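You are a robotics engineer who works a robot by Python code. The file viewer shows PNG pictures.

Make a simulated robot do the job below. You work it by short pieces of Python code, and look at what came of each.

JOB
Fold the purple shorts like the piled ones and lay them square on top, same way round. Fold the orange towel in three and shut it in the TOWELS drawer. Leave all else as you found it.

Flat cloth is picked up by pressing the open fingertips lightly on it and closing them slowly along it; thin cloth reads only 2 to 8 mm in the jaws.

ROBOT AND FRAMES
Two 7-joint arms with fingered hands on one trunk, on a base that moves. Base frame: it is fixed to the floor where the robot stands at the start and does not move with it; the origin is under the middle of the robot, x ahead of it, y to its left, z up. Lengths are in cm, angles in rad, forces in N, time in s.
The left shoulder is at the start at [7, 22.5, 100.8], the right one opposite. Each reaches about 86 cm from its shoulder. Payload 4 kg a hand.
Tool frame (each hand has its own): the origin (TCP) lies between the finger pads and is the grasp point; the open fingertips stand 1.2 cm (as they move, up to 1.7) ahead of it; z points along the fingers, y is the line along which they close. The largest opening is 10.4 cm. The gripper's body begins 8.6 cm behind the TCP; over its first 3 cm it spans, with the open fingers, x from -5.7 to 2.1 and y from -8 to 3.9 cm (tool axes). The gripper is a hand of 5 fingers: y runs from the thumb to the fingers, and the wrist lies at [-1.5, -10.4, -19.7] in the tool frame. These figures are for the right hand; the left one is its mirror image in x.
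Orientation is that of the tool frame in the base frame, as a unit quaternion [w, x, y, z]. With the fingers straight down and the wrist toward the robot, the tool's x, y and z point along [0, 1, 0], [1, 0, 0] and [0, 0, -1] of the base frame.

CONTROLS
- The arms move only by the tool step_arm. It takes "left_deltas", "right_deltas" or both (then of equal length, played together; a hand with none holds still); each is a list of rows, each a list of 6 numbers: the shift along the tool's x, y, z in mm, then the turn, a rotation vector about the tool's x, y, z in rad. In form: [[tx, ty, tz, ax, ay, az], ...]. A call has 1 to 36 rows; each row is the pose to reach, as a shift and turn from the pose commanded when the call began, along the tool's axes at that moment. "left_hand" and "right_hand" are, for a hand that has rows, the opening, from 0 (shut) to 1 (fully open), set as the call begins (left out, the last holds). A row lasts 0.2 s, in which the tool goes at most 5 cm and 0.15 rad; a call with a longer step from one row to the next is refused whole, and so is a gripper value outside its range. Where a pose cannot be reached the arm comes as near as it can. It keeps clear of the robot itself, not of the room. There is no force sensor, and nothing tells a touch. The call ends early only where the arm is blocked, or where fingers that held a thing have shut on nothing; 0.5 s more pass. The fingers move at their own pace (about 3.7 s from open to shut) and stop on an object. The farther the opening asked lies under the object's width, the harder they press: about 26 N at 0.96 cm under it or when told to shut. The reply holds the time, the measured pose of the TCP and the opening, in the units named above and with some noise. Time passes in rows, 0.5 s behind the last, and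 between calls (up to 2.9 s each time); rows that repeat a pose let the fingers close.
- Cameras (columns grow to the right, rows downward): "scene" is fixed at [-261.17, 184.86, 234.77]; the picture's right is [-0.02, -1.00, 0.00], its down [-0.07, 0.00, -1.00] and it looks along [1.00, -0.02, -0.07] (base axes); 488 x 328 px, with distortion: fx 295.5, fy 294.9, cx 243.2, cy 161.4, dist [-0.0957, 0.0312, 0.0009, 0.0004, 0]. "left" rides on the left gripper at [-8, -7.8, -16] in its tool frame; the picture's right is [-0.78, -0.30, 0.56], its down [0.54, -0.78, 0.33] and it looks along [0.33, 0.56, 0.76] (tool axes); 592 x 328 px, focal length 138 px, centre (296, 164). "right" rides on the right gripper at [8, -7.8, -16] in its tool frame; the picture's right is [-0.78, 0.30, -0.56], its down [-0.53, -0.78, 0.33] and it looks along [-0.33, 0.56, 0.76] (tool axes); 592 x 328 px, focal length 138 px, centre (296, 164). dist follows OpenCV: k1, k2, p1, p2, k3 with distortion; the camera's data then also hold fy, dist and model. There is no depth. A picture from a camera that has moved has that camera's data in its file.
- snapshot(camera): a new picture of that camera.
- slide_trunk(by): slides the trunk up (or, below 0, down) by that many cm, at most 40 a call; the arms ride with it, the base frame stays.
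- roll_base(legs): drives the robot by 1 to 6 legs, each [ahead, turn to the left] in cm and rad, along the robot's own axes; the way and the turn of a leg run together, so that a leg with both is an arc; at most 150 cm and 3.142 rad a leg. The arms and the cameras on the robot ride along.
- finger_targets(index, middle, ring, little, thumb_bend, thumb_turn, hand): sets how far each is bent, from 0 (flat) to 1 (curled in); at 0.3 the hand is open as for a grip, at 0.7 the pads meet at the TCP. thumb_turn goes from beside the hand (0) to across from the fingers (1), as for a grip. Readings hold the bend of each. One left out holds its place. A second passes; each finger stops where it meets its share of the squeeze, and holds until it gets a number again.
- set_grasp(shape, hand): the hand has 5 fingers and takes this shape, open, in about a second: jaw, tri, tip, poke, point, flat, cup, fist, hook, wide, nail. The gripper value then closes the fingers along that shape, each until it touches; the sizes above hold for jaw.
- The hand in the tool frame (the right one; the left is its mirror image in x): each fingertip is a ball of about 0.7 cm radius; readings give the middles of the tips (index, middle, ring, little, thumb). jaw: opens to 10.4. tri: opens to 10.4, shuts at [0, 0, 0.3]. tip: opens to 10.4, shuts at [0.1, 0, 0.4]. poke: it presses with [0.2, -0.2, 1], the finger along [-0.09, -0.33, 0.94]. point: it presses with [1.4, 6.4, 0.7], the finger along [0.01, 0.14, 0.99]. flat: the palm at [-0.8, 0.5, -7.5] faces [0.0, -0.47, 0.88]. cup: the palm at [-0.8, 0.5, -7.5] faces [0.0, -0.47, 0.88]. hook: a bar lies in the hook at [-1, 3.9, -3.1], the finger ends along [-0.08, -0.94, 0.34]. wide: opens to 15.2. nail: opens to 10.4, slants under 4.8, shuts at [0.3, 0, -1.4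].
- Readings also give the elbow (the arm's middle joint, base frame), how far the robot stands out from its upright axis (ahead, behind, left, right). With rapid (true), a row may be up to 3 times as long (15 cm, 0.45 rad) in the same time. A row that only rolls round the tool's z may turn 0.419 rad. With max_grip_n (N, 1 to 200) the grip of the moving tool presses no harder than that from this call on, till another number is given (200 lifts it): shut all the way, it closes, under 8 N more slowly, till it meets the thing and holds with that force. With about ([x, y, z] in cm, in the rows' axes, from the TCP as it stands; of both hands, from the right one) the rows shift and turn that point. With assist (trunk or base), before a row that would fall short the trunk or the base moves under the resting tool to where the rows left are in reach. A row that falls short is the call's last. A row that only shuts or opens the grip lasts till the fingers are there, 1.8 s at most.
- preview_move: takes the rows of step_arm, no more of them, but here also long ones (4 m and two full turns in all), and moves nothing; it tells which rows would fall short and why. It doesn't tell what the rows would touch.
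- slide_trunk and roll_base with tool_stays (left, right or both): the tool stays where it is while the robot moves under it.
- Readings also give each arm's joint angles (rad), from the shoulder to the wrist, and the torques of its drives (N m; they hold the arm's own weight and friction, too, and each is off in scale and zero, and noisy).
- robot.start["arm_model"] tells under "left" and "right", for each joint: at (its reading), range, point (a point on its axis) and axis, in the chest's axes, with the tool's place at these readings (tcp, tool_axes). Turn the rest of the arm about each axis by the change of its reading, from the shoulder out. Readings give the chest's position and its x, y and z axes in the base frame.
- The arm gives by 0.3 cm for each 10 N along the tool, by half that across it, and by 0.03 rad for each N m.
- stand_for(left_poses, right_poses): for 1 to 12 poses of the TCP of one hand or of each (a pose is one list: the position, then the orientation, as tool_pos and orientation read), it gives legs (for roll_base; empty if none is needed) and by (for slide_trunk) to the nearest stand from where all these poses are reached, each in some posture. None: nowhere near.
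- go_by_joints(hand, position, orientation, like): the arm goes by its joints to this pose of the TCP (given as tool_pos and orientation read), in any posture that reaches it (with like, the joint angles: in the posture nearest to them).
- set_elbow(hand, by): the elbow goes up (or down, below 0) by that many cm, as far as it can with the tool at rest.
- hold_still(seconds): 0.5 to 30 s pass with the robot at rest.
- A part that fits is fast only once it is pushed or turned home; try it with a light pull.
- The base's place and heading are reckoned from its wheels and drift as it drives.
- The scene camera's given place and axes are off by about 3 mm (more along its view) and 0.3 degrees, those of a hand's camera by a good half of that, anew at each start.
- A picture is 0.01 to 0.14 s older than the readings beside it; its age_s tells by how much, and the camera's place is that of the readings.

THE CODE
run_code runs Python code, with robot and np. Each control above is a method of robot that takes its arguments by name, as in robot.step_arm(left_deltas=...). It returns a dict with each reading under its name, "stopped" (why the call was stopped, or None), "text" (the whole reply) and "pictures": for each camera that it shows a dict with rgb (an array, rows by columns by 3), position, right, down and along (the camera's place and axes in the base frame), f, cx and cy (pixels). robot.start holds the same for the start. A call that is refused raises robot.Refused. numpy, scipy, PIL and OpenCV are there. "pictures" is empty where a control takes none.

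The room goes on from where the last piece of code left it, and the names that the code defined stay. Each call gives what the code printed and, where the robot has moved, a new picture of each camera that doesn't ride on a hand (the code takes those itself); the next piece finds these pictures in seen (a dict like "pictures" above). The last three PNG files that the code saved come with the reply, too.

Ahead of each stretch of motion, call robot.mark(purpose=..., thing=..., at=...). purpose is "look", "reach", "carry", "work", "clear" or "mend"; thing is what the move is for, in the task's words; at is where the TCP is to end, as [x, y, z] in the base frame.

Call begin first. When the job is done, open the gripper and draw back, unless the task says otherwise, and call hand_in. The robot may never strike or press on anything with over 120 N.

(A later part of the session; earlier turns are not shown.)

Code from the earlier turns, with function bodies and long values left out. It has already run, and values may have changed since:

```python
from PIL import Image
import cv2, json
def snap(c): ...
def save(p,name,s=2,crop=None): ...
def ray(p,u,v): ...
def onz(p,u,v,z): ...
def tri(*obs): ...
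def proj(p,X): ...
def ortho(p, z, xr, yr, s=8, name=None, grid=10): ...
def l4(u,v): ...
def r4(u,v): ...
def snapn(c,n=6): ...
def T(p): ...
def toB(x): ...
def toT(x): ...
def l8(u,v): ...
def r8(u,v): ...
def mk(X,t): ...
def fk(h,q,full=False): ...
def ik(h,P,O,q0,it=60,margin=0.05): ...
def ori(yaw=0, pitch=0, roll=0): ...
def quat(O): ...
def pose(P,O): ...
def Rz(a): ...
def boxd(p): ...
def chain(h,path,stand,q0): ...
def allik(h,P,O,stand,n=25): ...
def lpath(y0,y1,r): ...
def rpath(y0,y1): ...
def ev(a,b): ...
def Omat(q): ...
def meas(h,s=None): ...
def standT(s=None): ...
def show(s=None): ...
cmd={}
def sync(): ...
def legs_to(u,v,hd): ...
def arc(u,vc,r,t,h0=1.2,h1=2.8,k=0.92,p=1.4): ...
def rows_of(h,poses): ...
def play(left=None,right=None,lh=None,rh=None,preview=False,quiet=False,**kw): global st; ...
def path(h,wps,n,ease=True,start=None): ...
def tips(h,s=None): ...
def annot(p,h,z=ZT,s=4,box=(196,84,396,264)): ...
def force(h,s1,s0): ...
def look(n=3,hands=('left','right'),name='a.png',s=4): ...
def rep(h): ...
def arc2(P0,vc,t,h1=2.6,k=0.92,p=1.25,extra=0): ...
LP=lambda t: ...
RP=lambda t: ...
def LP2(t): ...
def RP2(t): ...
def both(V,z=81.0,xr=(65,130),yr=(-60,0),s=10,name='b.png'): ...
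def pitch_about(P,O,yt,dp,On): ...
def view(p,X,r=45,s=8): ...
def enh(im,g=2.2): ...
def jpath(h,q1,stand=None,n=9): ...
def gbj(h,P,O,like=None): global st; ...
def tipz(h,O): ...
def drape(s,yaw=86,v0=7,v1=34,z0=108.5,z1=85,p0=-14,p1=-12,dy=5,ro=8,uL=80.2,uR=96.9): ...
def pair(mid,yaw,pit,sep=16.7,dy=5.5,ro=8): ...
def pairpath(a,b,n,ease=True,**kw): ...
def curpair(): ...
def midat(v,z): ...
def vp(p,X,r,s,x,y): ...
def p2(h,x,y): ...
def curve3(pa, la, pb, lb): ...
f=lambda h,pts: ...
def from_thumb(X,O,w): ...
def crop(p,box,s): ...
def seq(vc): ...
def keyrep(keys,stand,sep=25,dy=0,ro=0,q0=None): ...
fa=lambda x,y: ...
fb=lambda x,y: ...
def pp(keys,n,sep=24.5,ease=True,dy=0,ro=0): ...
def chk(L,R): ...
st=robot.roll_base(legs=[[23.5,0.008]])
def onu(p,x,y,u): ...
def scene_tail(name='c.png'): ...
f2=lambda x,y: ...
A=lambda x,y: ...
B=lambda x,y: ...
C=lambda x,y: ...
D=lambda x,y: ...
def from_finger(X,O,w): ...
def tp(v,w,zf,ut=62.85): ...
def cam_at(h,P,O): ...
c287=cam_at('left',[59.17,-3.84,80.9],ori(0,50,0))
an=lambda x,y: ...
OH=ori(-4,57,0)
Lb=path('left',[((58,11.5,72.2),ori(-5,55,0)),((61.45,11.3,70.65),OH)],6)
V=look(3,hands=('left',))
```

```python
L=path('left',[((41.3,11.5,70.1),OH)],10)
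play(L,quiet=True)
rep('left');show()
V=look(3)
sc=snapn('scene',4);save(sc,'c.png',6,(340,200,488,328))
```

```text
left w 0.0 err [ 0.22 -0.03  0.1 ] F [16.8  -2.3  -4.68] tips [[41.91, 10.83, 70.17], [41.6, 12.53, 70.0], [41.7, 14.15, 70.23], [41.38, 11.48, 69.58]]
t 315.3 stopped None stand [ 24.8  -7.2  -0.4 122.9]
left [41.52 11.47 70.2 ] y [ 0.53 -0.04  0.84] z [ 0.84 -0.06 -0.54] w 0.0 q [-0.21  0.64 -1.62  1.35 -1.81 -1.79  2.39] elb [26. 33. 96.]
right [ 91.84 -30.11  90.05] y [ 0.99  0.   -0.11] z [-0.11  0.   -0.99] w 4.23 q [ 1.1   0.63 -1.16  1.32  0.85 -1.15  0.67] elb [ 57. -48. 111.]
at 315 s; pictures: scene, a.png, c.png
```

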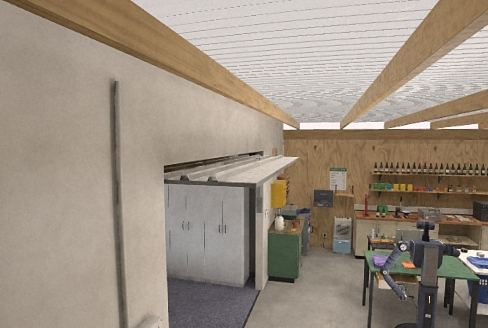

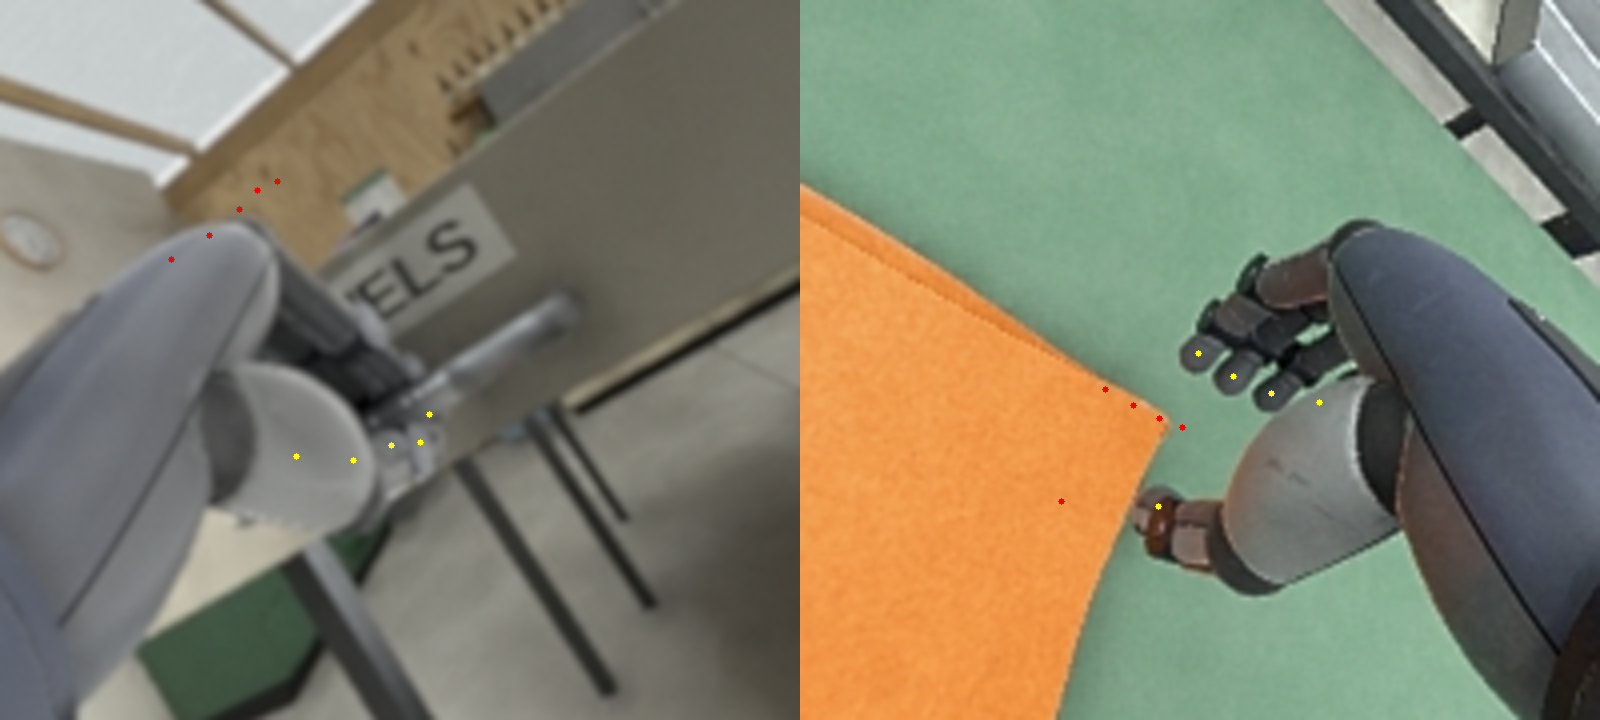

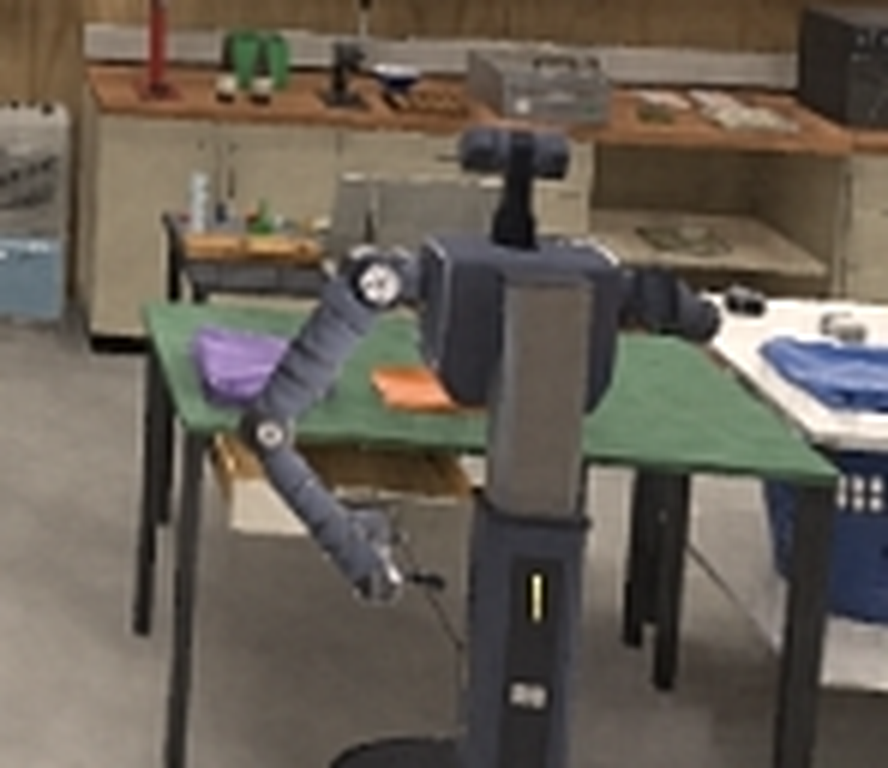

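```python
for u in (38.8,36.3,33.9,31.5):
    s0=st
    play(path('left',[((u,11.5,70.1),OH)],2,ease=False),quiet=True)
    e=meas('left')[0]-cmd['left'][0];F=force('left',st,s0)
    print(u,e.round(2),F.round(1),st['left_width'],st['stopped'])
    if e[0]>0.55 or F[0]>10 or st['stopped']: break
show()
V=look(3,hands=('left',))
sc=snapn('scene',4);save(sc,'c.png',6,(340,200,488,328))
```

```text
38.8 [ 0.17 -0.01  0.1 ] [1.  1.  0.1] 0.0 None
36.3 [ 0.14 -0.01  0.08] [ 1.9 -0.7 -0.6] 0.0 None
33.9 [ 0.09 -0.    0.07] [ 1.4 -0.6  2.4] 0.0 None
31.5 [0.1  0.01 0.07] [ 2.   2.1 -0.1] 0.0 None
t 318.5 stopped None stand [ 24.8  -7.2  -0.4 123. ]
left [31.6  11.51 70.17] y [ 0.54 -0.04  0.84] z [ 0.84 -0.06 -0.54] w 0.0 q [-0.5   0.54 -1.42  1.16 -2.03 -1.86  2.48] elb [18. 31. 97.]
right [ 91.81 -30.15  90.09] y [ 0.99  0.   -0.11] z [-0.11  0.   -0.99] w 4.23 q [ 1.1   0.63 -1.16  1.32  0.85 -1.15  0.67] elb [ 57. -48. 111.]
at 319 s; pictures: scene, a.png, c.png
```

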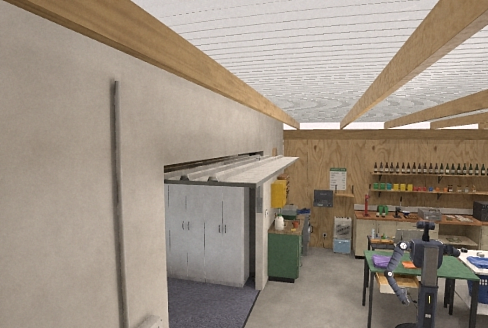

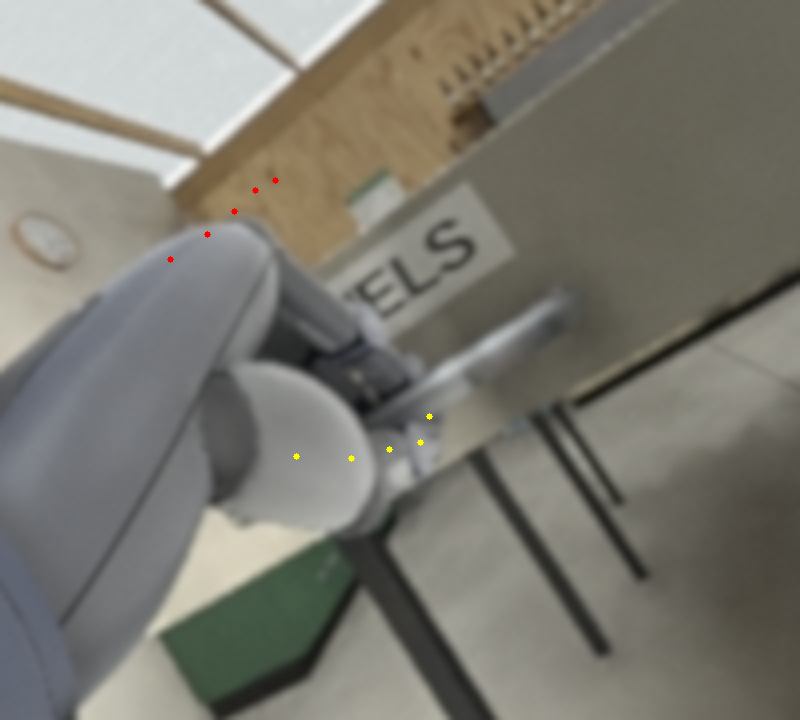

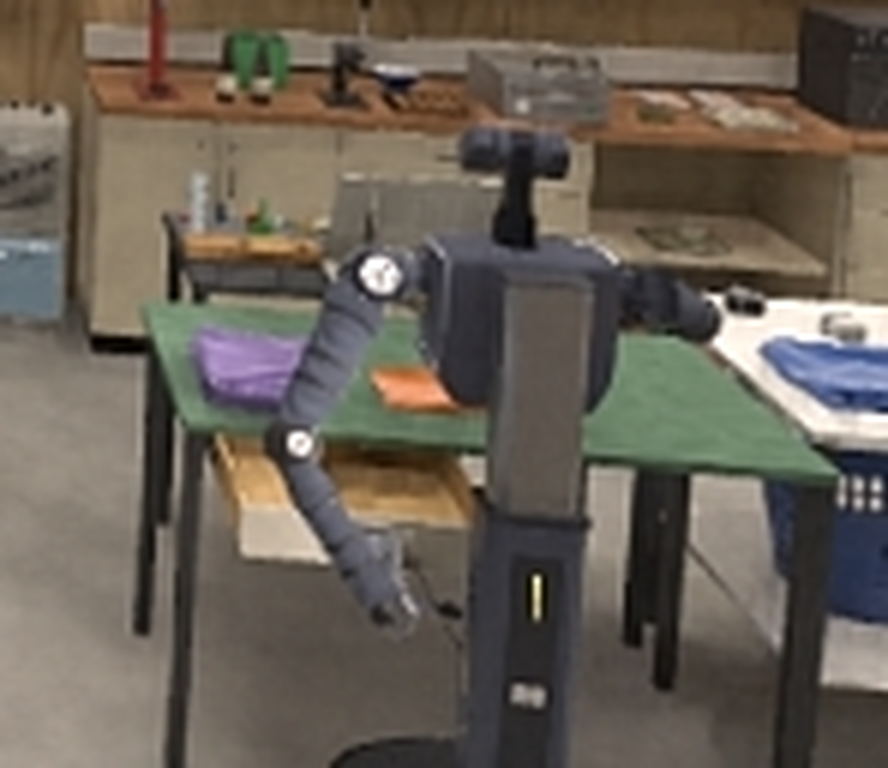

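```python
P,O=cmd['left']
L0=[(P,O)]*5
L1=path('left',[((28.2,11.7,72.4),ori(-4,56,0)),((28.6,11.8,79),ori(-4,51,0)),((33.5,11.5,83),ori(-4,46,0)),((45,10,84),ori(-3,40,0))],15)
a=chain('left',L1,standT(),np.array(st['left_joint angles']))
for o in a[::3]: print(o['q'].round(2),round(o['ep'],2),round(o['elb']),round(o['ch'],1),round(o['reach'],1))
print([(p+o@np.array([0,-2.9,.3])).round(1).tolist() for p,o in L1])
print([(p+o@np.array([0,2.9,.4])).round(1).tolist() for p,o in L1])
r=play(L1,preview=True)
```

```text
[-0.52  0.54 -1.42  1.17 -2.03 -1.87  2.47] 0.01 97 16.2 55.6
[-0.58  0.63 -1.45  1.34 -2.05 -1.87  2.37] 0.0 100 17.4 52.7
[-0.64  0.82 -1.47  1.75 -2.06 -1.76  2.16] 0.0 104 17.8 44.0
[-0.58  0.94 -1.43  2.06 -1.91 -1.58  2.02] 0.0 105 14.0 36.5
[-0.5   0.96 -1.36  2.2  -1.74 -1.45  1.92] 0.0 105 12.2 32.8
[[29.1, 11.7, 67.9], [27.7, 11.7, 68.7], [26.8, 11.8, 69.8], [26.8, 11.8, 71.5], [26.9, 11.9, 74.0], [27.0, 11.9, 76.5], [28.1, 11.9, 78.5], [30.4, 11.7, 80.2], [32.7, 11.5, 80.9], [34.8, 11.3, 81.3], [36.9, 11.0, 81.5], [38.8, 10.8, 81.7], [40.5, 10.5, 81.8], [41.9, 10.3, 81.9], [43.0, 10.1, 81.9]]
[[32.3, 11.4, 72.7], [31.0, 11.5, 73.4], [30.2, 11.6, 74.5], [30.2, 11.6, 76.2], [30.4, 11.6, 78.6], [30.7, 11.7, 80.9], [32.0, 11.6, 82.8], [34.5, 11.4, 84.4], [36.8, 11.3, 85.0], [39.0, 11.0, 85.2], [41.2, 10.8, 85.4], [43.2, 10.5, 85.5], [45.0, 10.3, 85.6], [46.4, 10.0, 85.6], [47.5, 9.9, 85.6]]
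every row is in reach
left fingertips at the last pose, as now bent (base frame): [[46.0, -4.4, 84.0], [46.1, -2.5, 83.8], [46.7, -1.1, 84.1], [47.1, 0.4, 85.4], [45.5, -3.5, 83.5]]
at 319 s; pictures: scene
```

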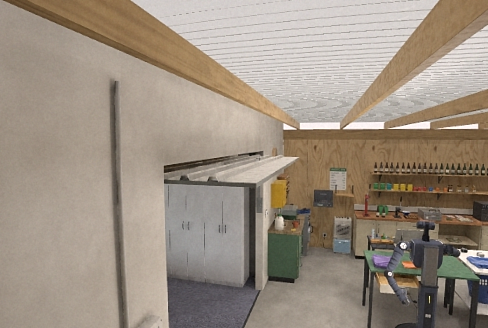

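```python
robot.mark(purpose='clear',thing='TOWELS drawer handle',at=list(map(float,toB([45,10,84]))))
play(L0+L1,lh=0.4)
V=look(6,hands=('left',));VD=V['left']
Image.fromarray(cv2.resize(VD['rgb'],None,fx=2.8,fy=2.8,interpolation=cv2.INTER_CUBIC)).save('c.png')
Image.fromarray(np.hstack([ortho(VD,z,(30,80),(-20,42),11,grid=5) for z in (68.5,77.3)])).save('b.png');print(VD['position'])
```

```text
t 324.1 stopped None stand [ 24.8  -7.2  -0.4 122.9]
left [44.92  9.99 84.02] y [ 0.76 -0.04  0.64] z [ 0.64 -0.04 -0.76] w 4.09 q [-0.54  0.95 -1.24  2.24 -1.69 -1.36  1.88] elb [ 22.  41. 105.]
right [ 91.83 -30.14  90.08] y [ 0.99  0.   -0.11] z [-0.11  0.   -0.99] w 4.23 q [ 1.1   0.63 -1.16  1.32  0.85 -1.15  0.67] elb [ 57. -48. 111.]
[28.28  2.81 91.26]
at 324 s; pictures: scene, a.png, c.png, b.png
```

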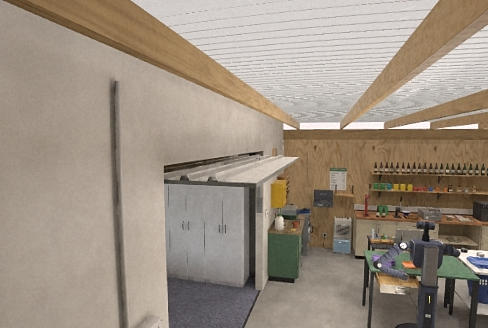

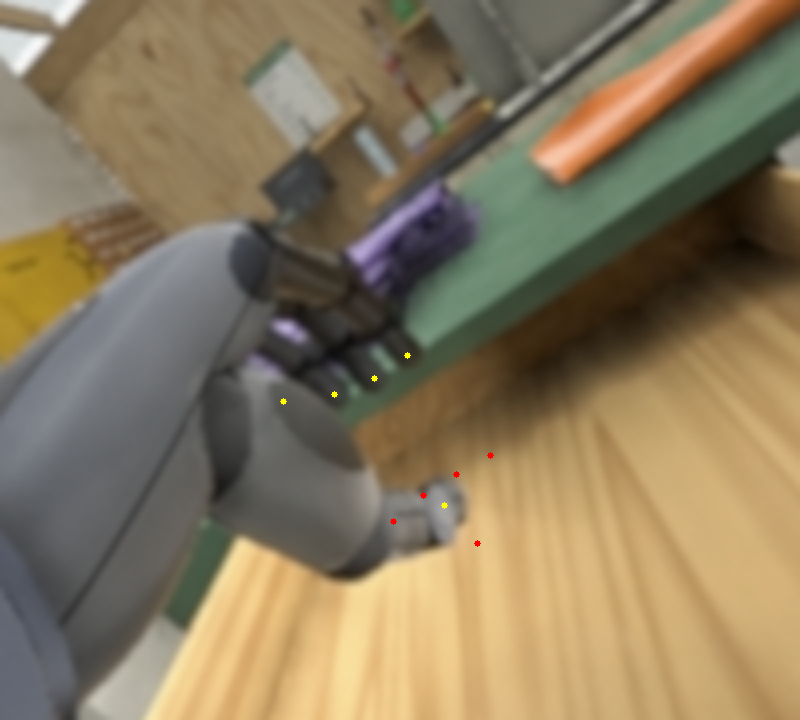

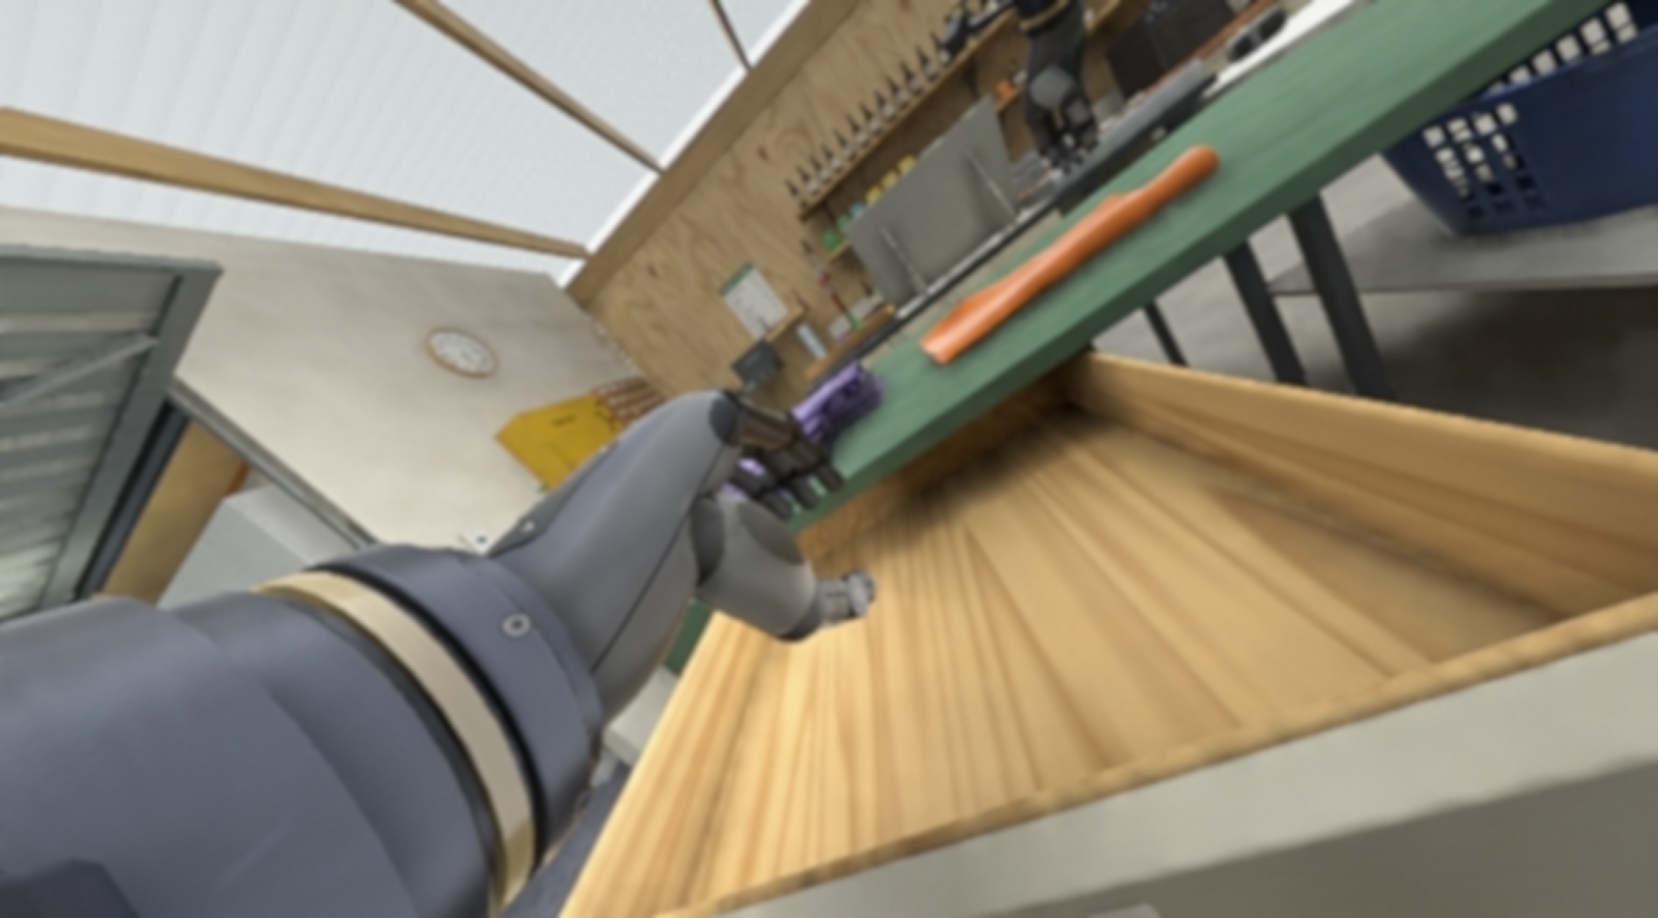

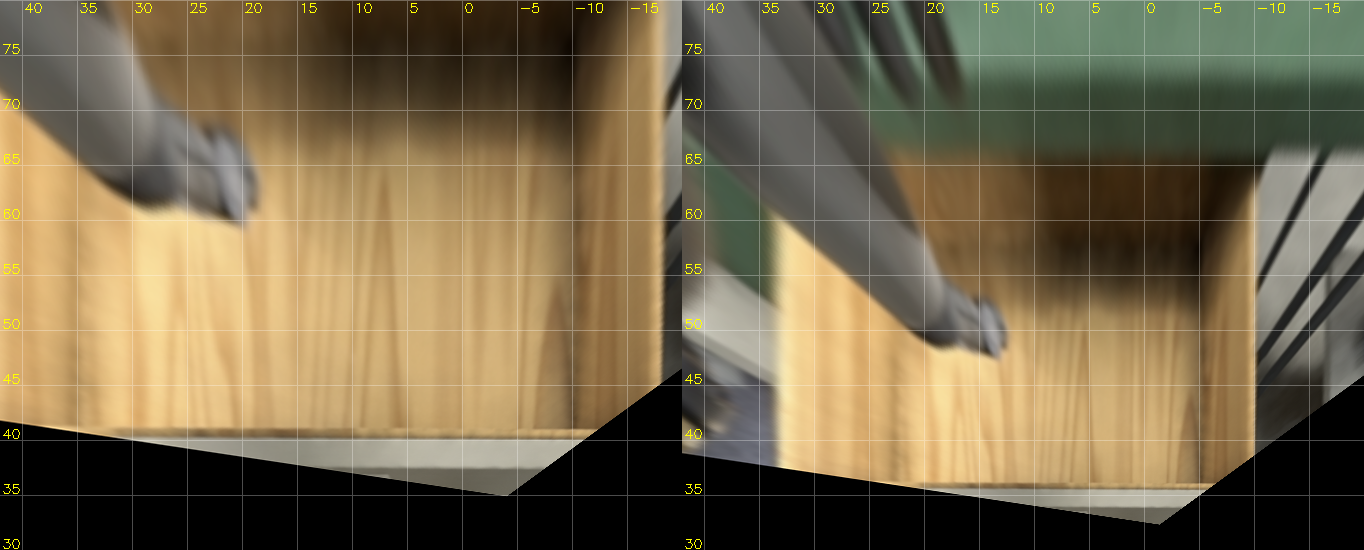

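```python
OL=ori(-2,-6,-2);OR=ori(2,-6,2);w=4.8
XL=np.array([90.4,-4.8,81.7]);XR=np.array([90.4,-28.8,81.7])
gl=from_thumb(XL,OL,w);gr=from_thumb(XR,OR,w)
L=path('left',[((60,3,85),ori(-2,35,0)),((74,-3,88.5),ori(-2,14,0)),((88,-4.8,88),ori(-2,-2,-2)),(gl[0]+[0,0,3.6],OL)],20)
R=[cmd['right']]*12+path('right',[(gr[0]+[0,0,3.6],OR)],8)
chk(L,R);r=play(L,R,preview=True)
robot.mark(purpose='reach',thing='folded orange towel',at=list(map(float,toB((gl[0]+gr[0])/2))))
play(L,R,lh=w/10.4,rh=w/10.4);s_free=st
V=look(6)
both(V,81.8,(72,105),(-42,8),14)
```

```text
[0.02, 58.77, 30.0, 6.04, 23.8, 92.32, 0.22] [ 0.88 -0.04 -0.64  0.95  0.22 -1.23  0.54] [ 1.06  0.53 -1.17  1.12  0.87 -1.    0.58] q2max 0.93 0.62
every row is in reach
left fingertips at the last pose, as now bent (base frame): [[90.2, -33.8, 84.7], [90.7, -32.1, 84.7], [91.3, -30.6, 85.0], [92.2, -29.3, 86.2], [85.1, -31.3, 85.4]]
right fingertips at the last pose, as now bent (base frame): [[83.6, -55.2, 84.7], [83.1, -56.8, 84.7], [82.8, -58.5, 85.0], [82.6, -60.0, 86.1], [78.0, -54.2, 85.4]]
t 328.6 stopped None stand [ 24.8  -7.2  -0.4 122.9]
left [93.44 -4.96 85.44] y [ 0.99 -0.04 -0.11] z [-0.11 -0.03 -0.99] w 4.69 q [ 0.89 -0.01 -0.7   0.98  0.26 -1.24  0.58] elb [ 59.  14. 103.]
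right [ 93.46 -28.7   85.38] y [ 0.99  0.03 -0.1 ] z [-0.1   0.03 -0.99] w 4.76 q [ 1.05  0.55 -1.16  1.16  0.85 -1.02  0.6 ] elb [ 58. -45. 109.]
at 329 s; pictures: scene, a.png, b.png
```

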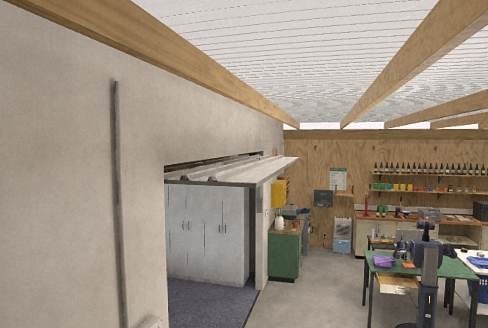

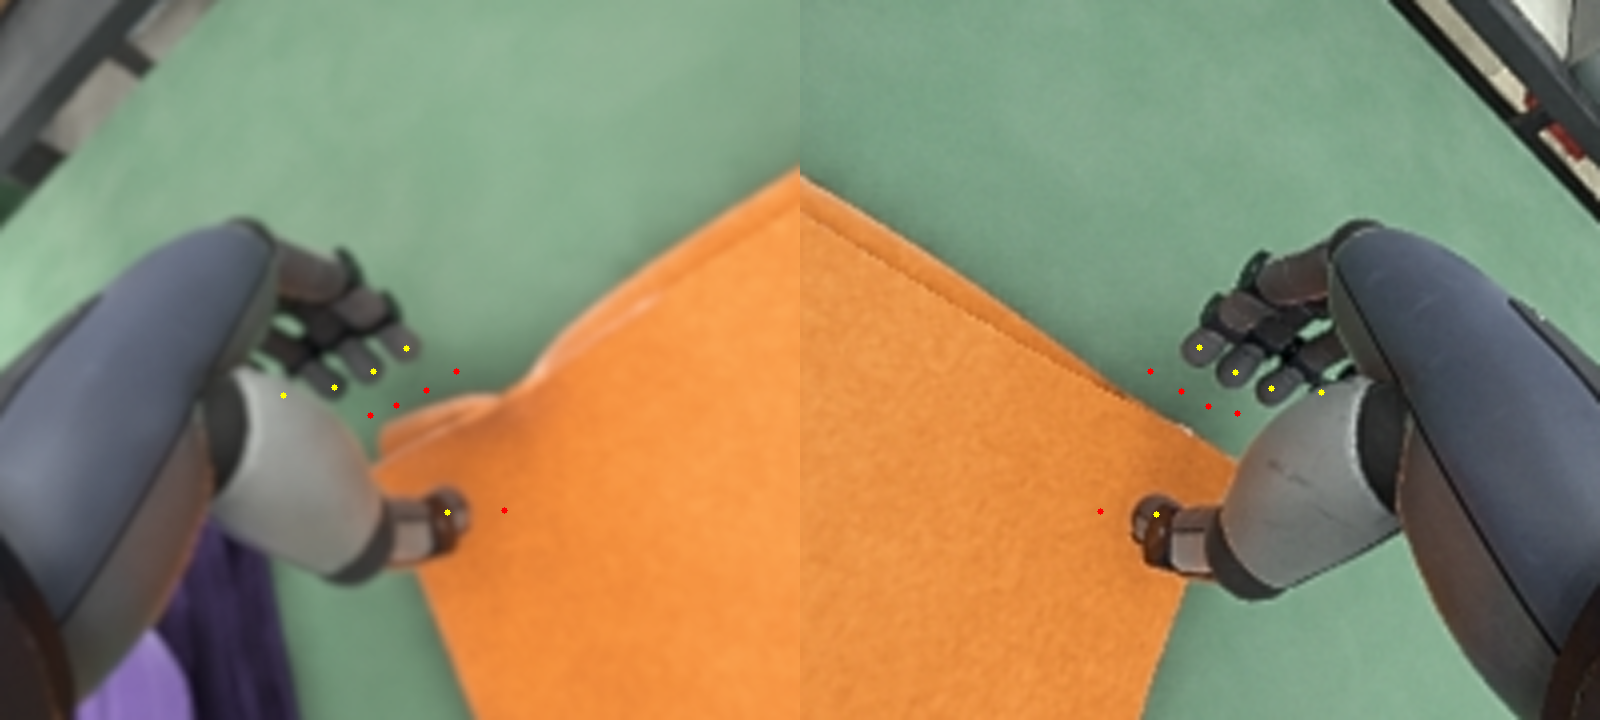

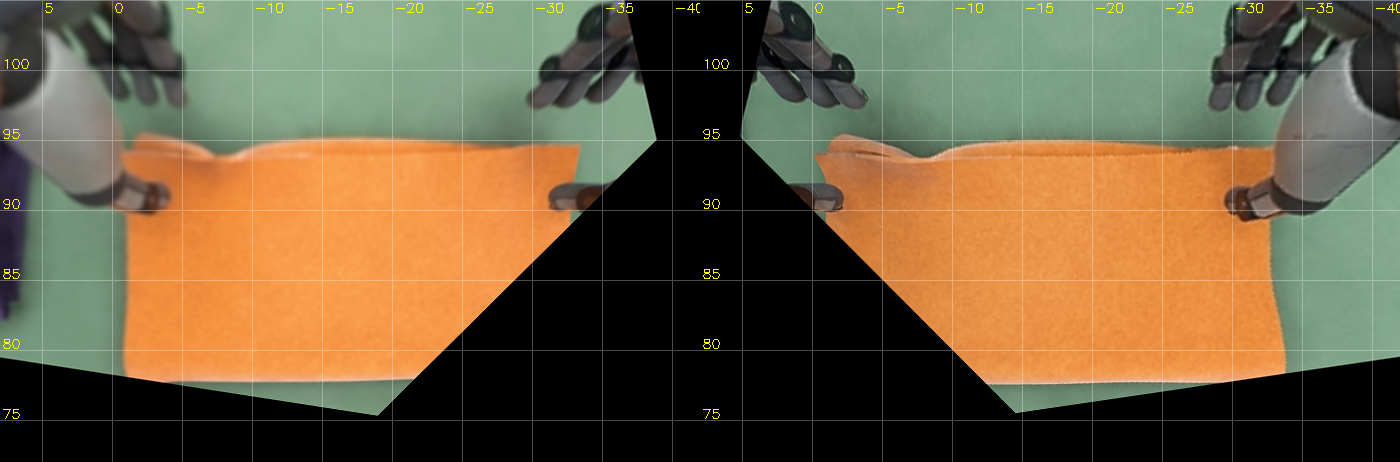

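```python
XL=np.array([90.6,-4.8,81.65]);XR=np.array([90.4,-28.8,81.65]);w=4.72
gl=from_thumb(XL,OL,w);gr=from_thumb(XR,OR,w)
play(path('left',[gl],4),path('right',[gr],4),quiet=True)
rep('left');rep('right')
L=[];R=[]
for k in range(1,6):
    wk=max(2.1,w-0.56*k);p=-np.degrees(np.arcsin(0.62/(wk+1.5)))
    L.append(from_thumb(XL+[0,0,0.05],ori(-2,p,-2),wk));R.append(from_thumb(XR+[0,0,0.05],ori(2,p,2),wk))
play(L,R,lh=0.2,rh=0.2,quiet=True)
rep('left');rep('right')
V=look(6)
Image.fromarray(np.hstack([enh(view(V['right'],tips('left')[4],45,8),1.6),enh(view(V['left'],tips('right')[4],45,8),1.6)])).save('c.png')
```

```text
left w 4.79 err [-0.12 -0.02  0.18] F [0.07 2.01 1.42] tips [[96.62, -5.66, 81.12], [96.64, -3.98, 81.08], [96.86, -2.32, 81.44], [90.43, -4.75, 81.86]]
right w 4.79 err [-0.12  0.06  0.17] F [0.88 0.08 0.53] tips [[96.47, -27.97, 81.08], [96.46, -29.75, 81.07], [96.58, -31.28, 81.45], [90.24, -28.73, 81.79]]
left w 1.82 err [-0.1  -0.01  0.15] F [ 1.09 -0.09  0.92] tips [[93.66, -5.59, 81.34], [93.75, -3.9, 81.22], [93.47, -2.07, 81.57], [91.51, -5.05, 81.98]]
right w 1.54 err [-0.14  0.01  0.14] F [1.4  0.33 1.05] tips [[93.3, -28.08, 81.25], [93.45, -29.71, 81.24], [93.27, -31.49, 81.48], [91.28, -28.65, 81.95]]
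at 332 s; pictures: scene, a.png, c.png
```

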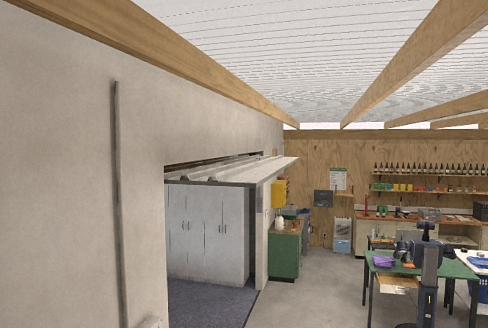

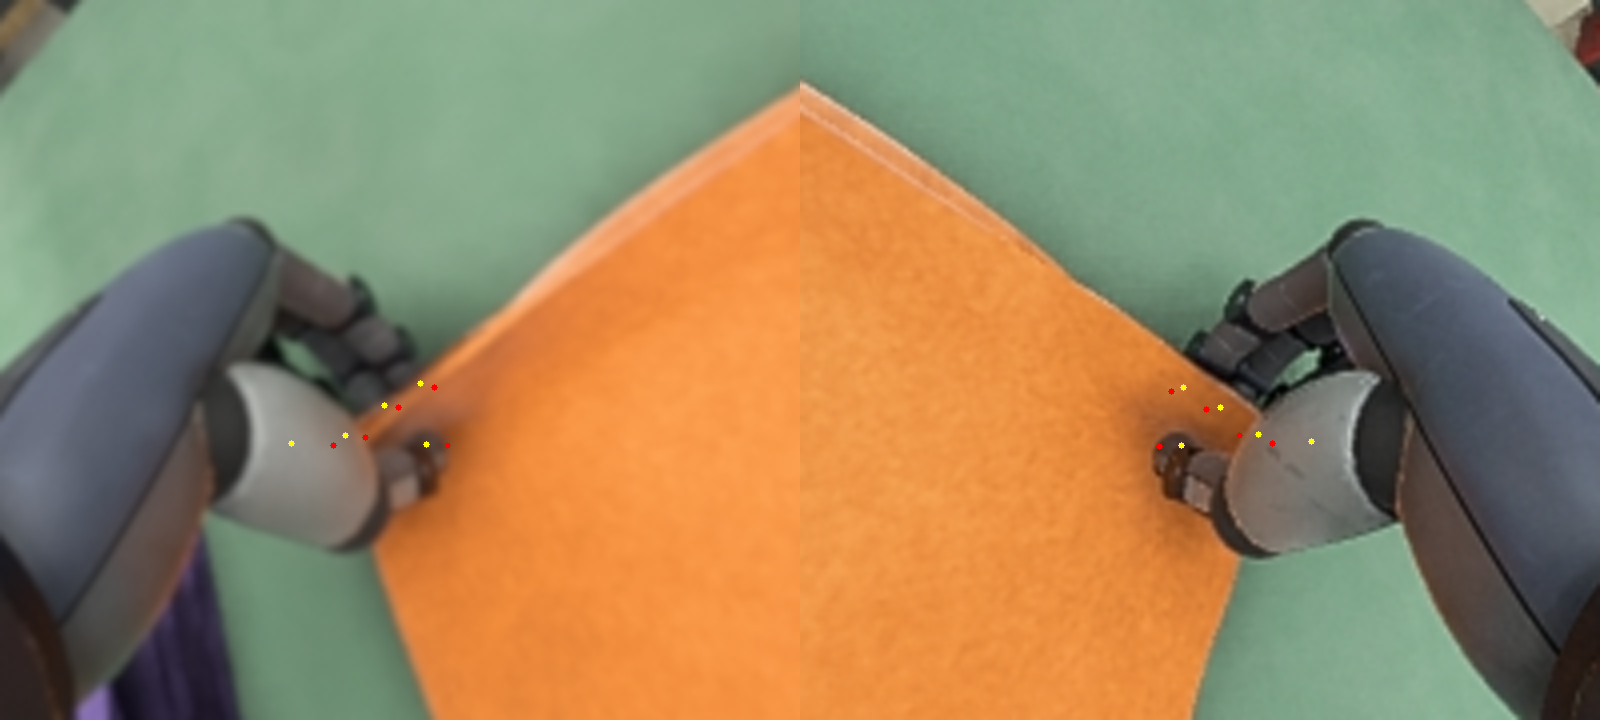

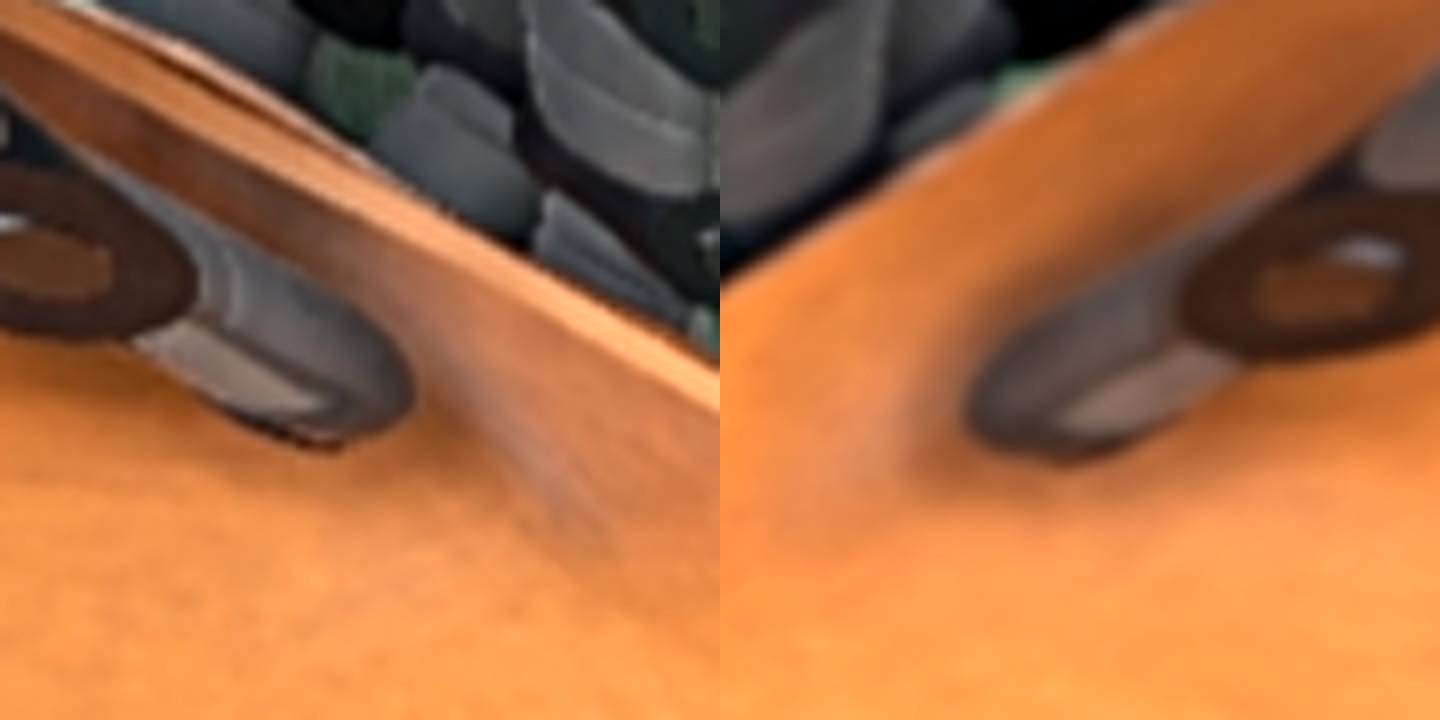

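```python
PL,OL2=cmd['left'];PR,OR2=cmd['right']
L=path('left',[(PL+[-0.6,0,0],OL2)],3,ease=False);R=path('right',[(PR+[-0.6,0,0],OR2)],3,ease=False)
play(L+[L[-1]]*2,R+[R[-1]]*2,lh=0,rh=0,quiet=True)
rep('left');rep('right')
robot.mark(purpose='carry',thing='folded orange towel',at=list(map(float,toB([55,11,74]))))
L,R=pp([[90.5,-16.85,85.5,0,-8,24],[87.5,-16.85,90,0,-3,24.2]],6)
play(L,R)
V=look(4)
Image.fromarray(np.vstack([cv2.resize(V[h]['rgb'],None,fx=2.2,fy=2.2,interpolation=cv2.INTER_CUBIC) for h in V])).save('c.png')
```

```text
left w 0.59 err [-0.12 -0.04  0.23] F [ 1.77 -0.34  1.98] tips [[92.78, -5.22, 81.28], [92.73, -3.91, 81.35], [92.27, -2.15, 81.57], [90.89, -4.87, 81.84]]
right w 0.53 err [-0.15  0.03  0.19] F [-0.55  0.84  2.03] tips [[92.48, -28.6, 81.38], [92.34, -29.76, 81.33], [91.9, -31.44, 81.66], [90.77, -28.87, 81.91]]
t 335.2 stopped None stand [ 24.8  -7.2  -0.4 122.9]
left [87.3  -4.86 90.07] y [ 1.   -0.   -0.05] z [-0.05  0.   -1.  ] w 0.56 q [ 0.79  0.09 -0.76  1.43  0.2  -1.51  0.73] elb [ 56.  17. 101.]
right [ 87.3  -28.88  90.1 ] y [ 1.    0.   -0.05] z [-0.05  0.   -1.  ] w 0.45 q [ 1.02  0.74 -1.17  1.6   0.74 -1.18  0.85] elb [ 54. -51. 110.]
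at 336 s; pictures: scene, a.png, c.png
```

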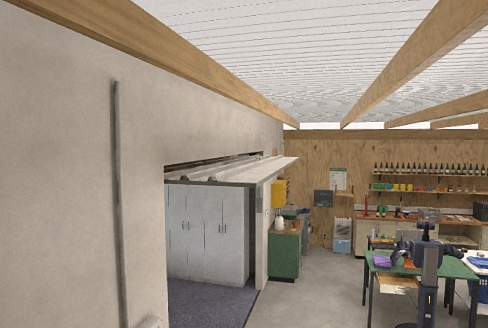

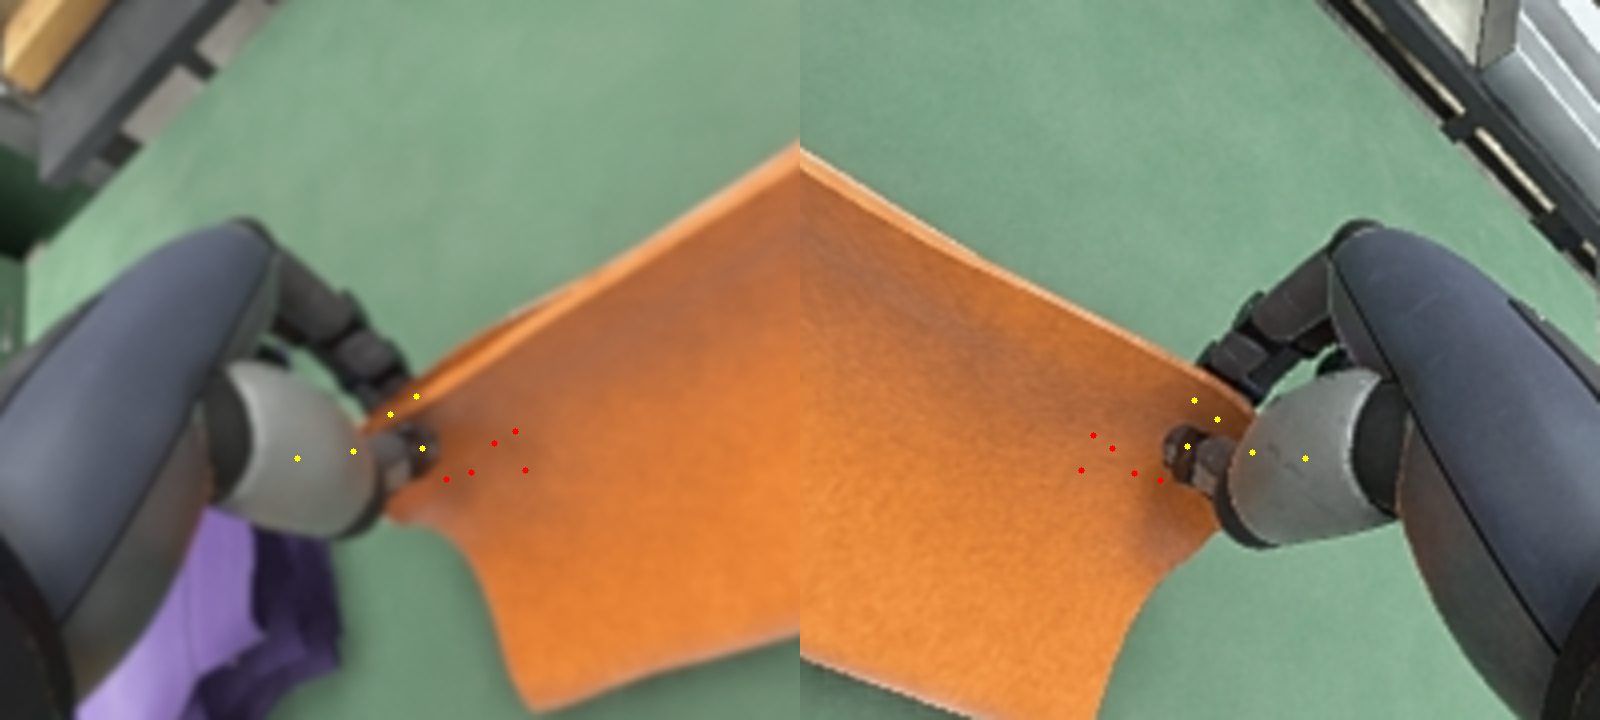

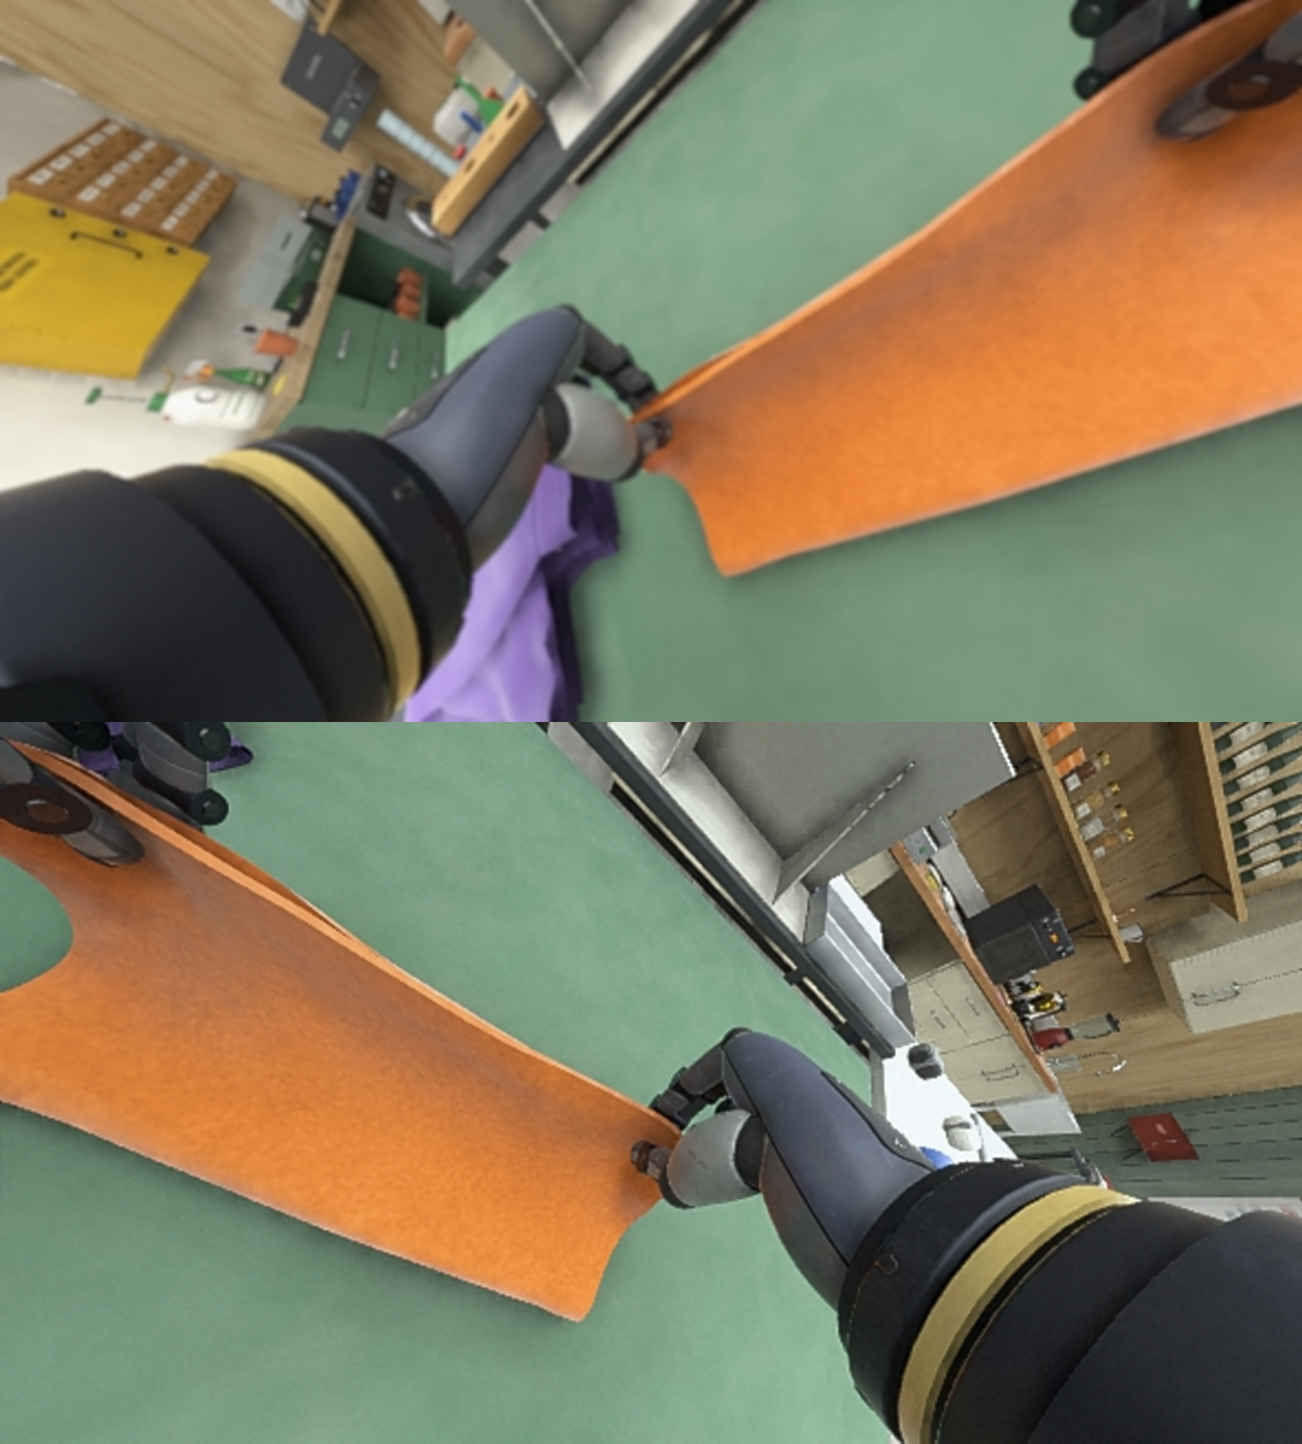

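```python
keys=[[58,-16.85,98,0,0],[55,-3,97,0,0],[45,11.2,93,0,0],[41.5,11.2,85.5,0,0],[47,11.2,81,0,-4],[54,11.2,73,0,-10]]
q0=(np.array(st['left_joint angles']),np.array(st['right_joint angles']))
for stand in [(0,-7.2,0,123),(0,-1,0,123)]:
    print(stand);keyrep(keys,stand,sep=24.2,q0=q0)
```

```text
(0, -7.2, 0, 123)
[58, -16.85, 98, 0, 0] [0.03, 44.91, 40.9, 10.45, 24.2, 101.32, 0.26] [ 0.8  0.1 -0.7  1.7  0.2 -1.8  0.8] [ 1.1  0.9 -1.1  1.9  0.8 -1.3  0.9]
[55, -3, 97, 0, 0] [0.0, 43.59, 38.38, 11.2, 24.2, 99.65, 0.25] [ 0.6  0.5 -0.5  2.   0.4 -1.7  0.7] [ 1.1  0.5 -1.2  1.9  0.6 -1.6  1.2]
[45, 11.2, 93, 0, 0] [0.0, 40.13, 30.92, 11.38, 24.2, 99.23, 0.19] [ 0.1  0.9 -0.1  2.3  0.6 -1.4  0.6] [ 1.   0.2 -1.4  1.9  0.4 -1.8  1.5]
[41.5, 11.2, 85.5, 0, 0] [0.03, 40.48, 30.83, 11.07, 24.2, 101.19, 0.21] [-0.2  0.9 -0.1  2.2  0.5 -1.2  0.6] [ 0.9  0.2 -1.5  1.9  0.3 -1.7  1.6]
[47, 11.2, 81, 0, -4] [0.03, 46.59, 32.64, 10.97, 24.2, 98.6, 0.31] [ 0.   0.8 -0.3  2.   0.5 -1.2  0.5] [ 0.9  0.2 -1.5  1.6  0.3 -1.5  1.5]
[54, 11.2, 73, 0, -10] [0.0, 56.43, 40.81, 9.05, 24.2, 96.65, 0.43] [ 0.3  0.6 -0.4  1.5  0.5 -1.1  0.3] [ 0.9  0.  -1.5  1.1  0.5 -1.2  1.3]
(0, -1, 0, 123)
[58, -16.85, 98, 0, 0] [0.0, 47.83, 41.5, 8.46, 24.2, 102.36, 0.26] [ 0.9 -0.  -0.8  1.6  0.1 -1.7  0.8] [ 1.1  1.  -1.1  1.9  0.9 -1.2  0.8]
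[55, -3, 97, 0, 0] [0.0, 46.26, 38.71, 9.18, 24.2, 99.36, 0.23] [ 0.7  0.3 -0.7  1.9  0.3 -1.8  0.7] [ 1.1  0.7 -1.2  2.   0.7 -1.5  1.1]
[45, 11.2, 93, 0, 0] [0.0, 37.72, 29.61, 13.89, 24.2, 98.11, 0.2] [ 0.2  0.8 -0.3  2.3  0.5 -1.6  0.7] [ 1.   0.3 -1.4  2.1  0.4 -1.8  1.4]
[41.5, 11.2, 85.5, 0, 0] [0.0, 36.61, 29.52, 13.79, 24.2, 98.99, 0.2] [-0.1  0.8 -0.4  2.3  0.3 -1.3  0.7] [ 0.9  0.4 -1.5  2.1  0.2 -1.7  1.5]
[47, 11.2, 81, 0, -4] [0.03, 43.25, 31.38, 13.54, 24.2, 97.17, 0.27] [ 0.1  0.7 -0.4  2.   0.3 -1.3  0.6] [ 0.9  0.3 -1.5  1.8  0.3 -1.5  1.4]
[54, 11.2, 73, 0, -10] [0.0, 53.71, 39.82, 11.61, 24.2, 95.96, 0.58] [ 0.3  0.5 -0.5  1.5  0.4 -1.1  0.5] [ 0.9  0.2 -1.5  1.3  0.5 -1.2  1.2]
at 336 s; pictures: none, as the robot has not moved
```

```python
L,R=pp([[83.5,-16.85,95,0,0],[82,-16.85,98.5,0,0]],6,sep=24.2)
play(L,R,quiet=True)
st=robot.roll_base(legs=[[-24.5,0]]);sync();show()
V=look(3)
Image.fromarray(np.vstack([cv2.resize(V[h]['rgb'],None,fx=2.2,fy=2.2,interpolation=cv2.INTER_CUBIC) for h in V])).save('c.png')
Image.fromarray(np.hstack([ortho(V['left'],z,(30,80),(-25,42),11,grid=5) for z in (70.5,80.15)])).save('b.png')
```

```text
t 339.4 stopped None stand [  0.1  -6.9  -0.6 122.9]
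left [57.17 -4.9  98.41] y [ 1.   -0.01 -0.01] z [-0.01  0.   -1.  ] w 0.56 q [ 0.92  0.23 -0.91  1.77  0.36 -1.75  0.94] elb [ 34.  21. 104.]
right [ 57.13 -28.98  98.48] y [ 1. -0.  0.] z [ 0.  0. -1.] w 0.45 q [ 1.08  0.89 -1.1   1.94  0.79 -1.37  0.96] elb [ 27. -54. 113.]
at 342 s; pictures: scene, a.png, c.png, b.png
```

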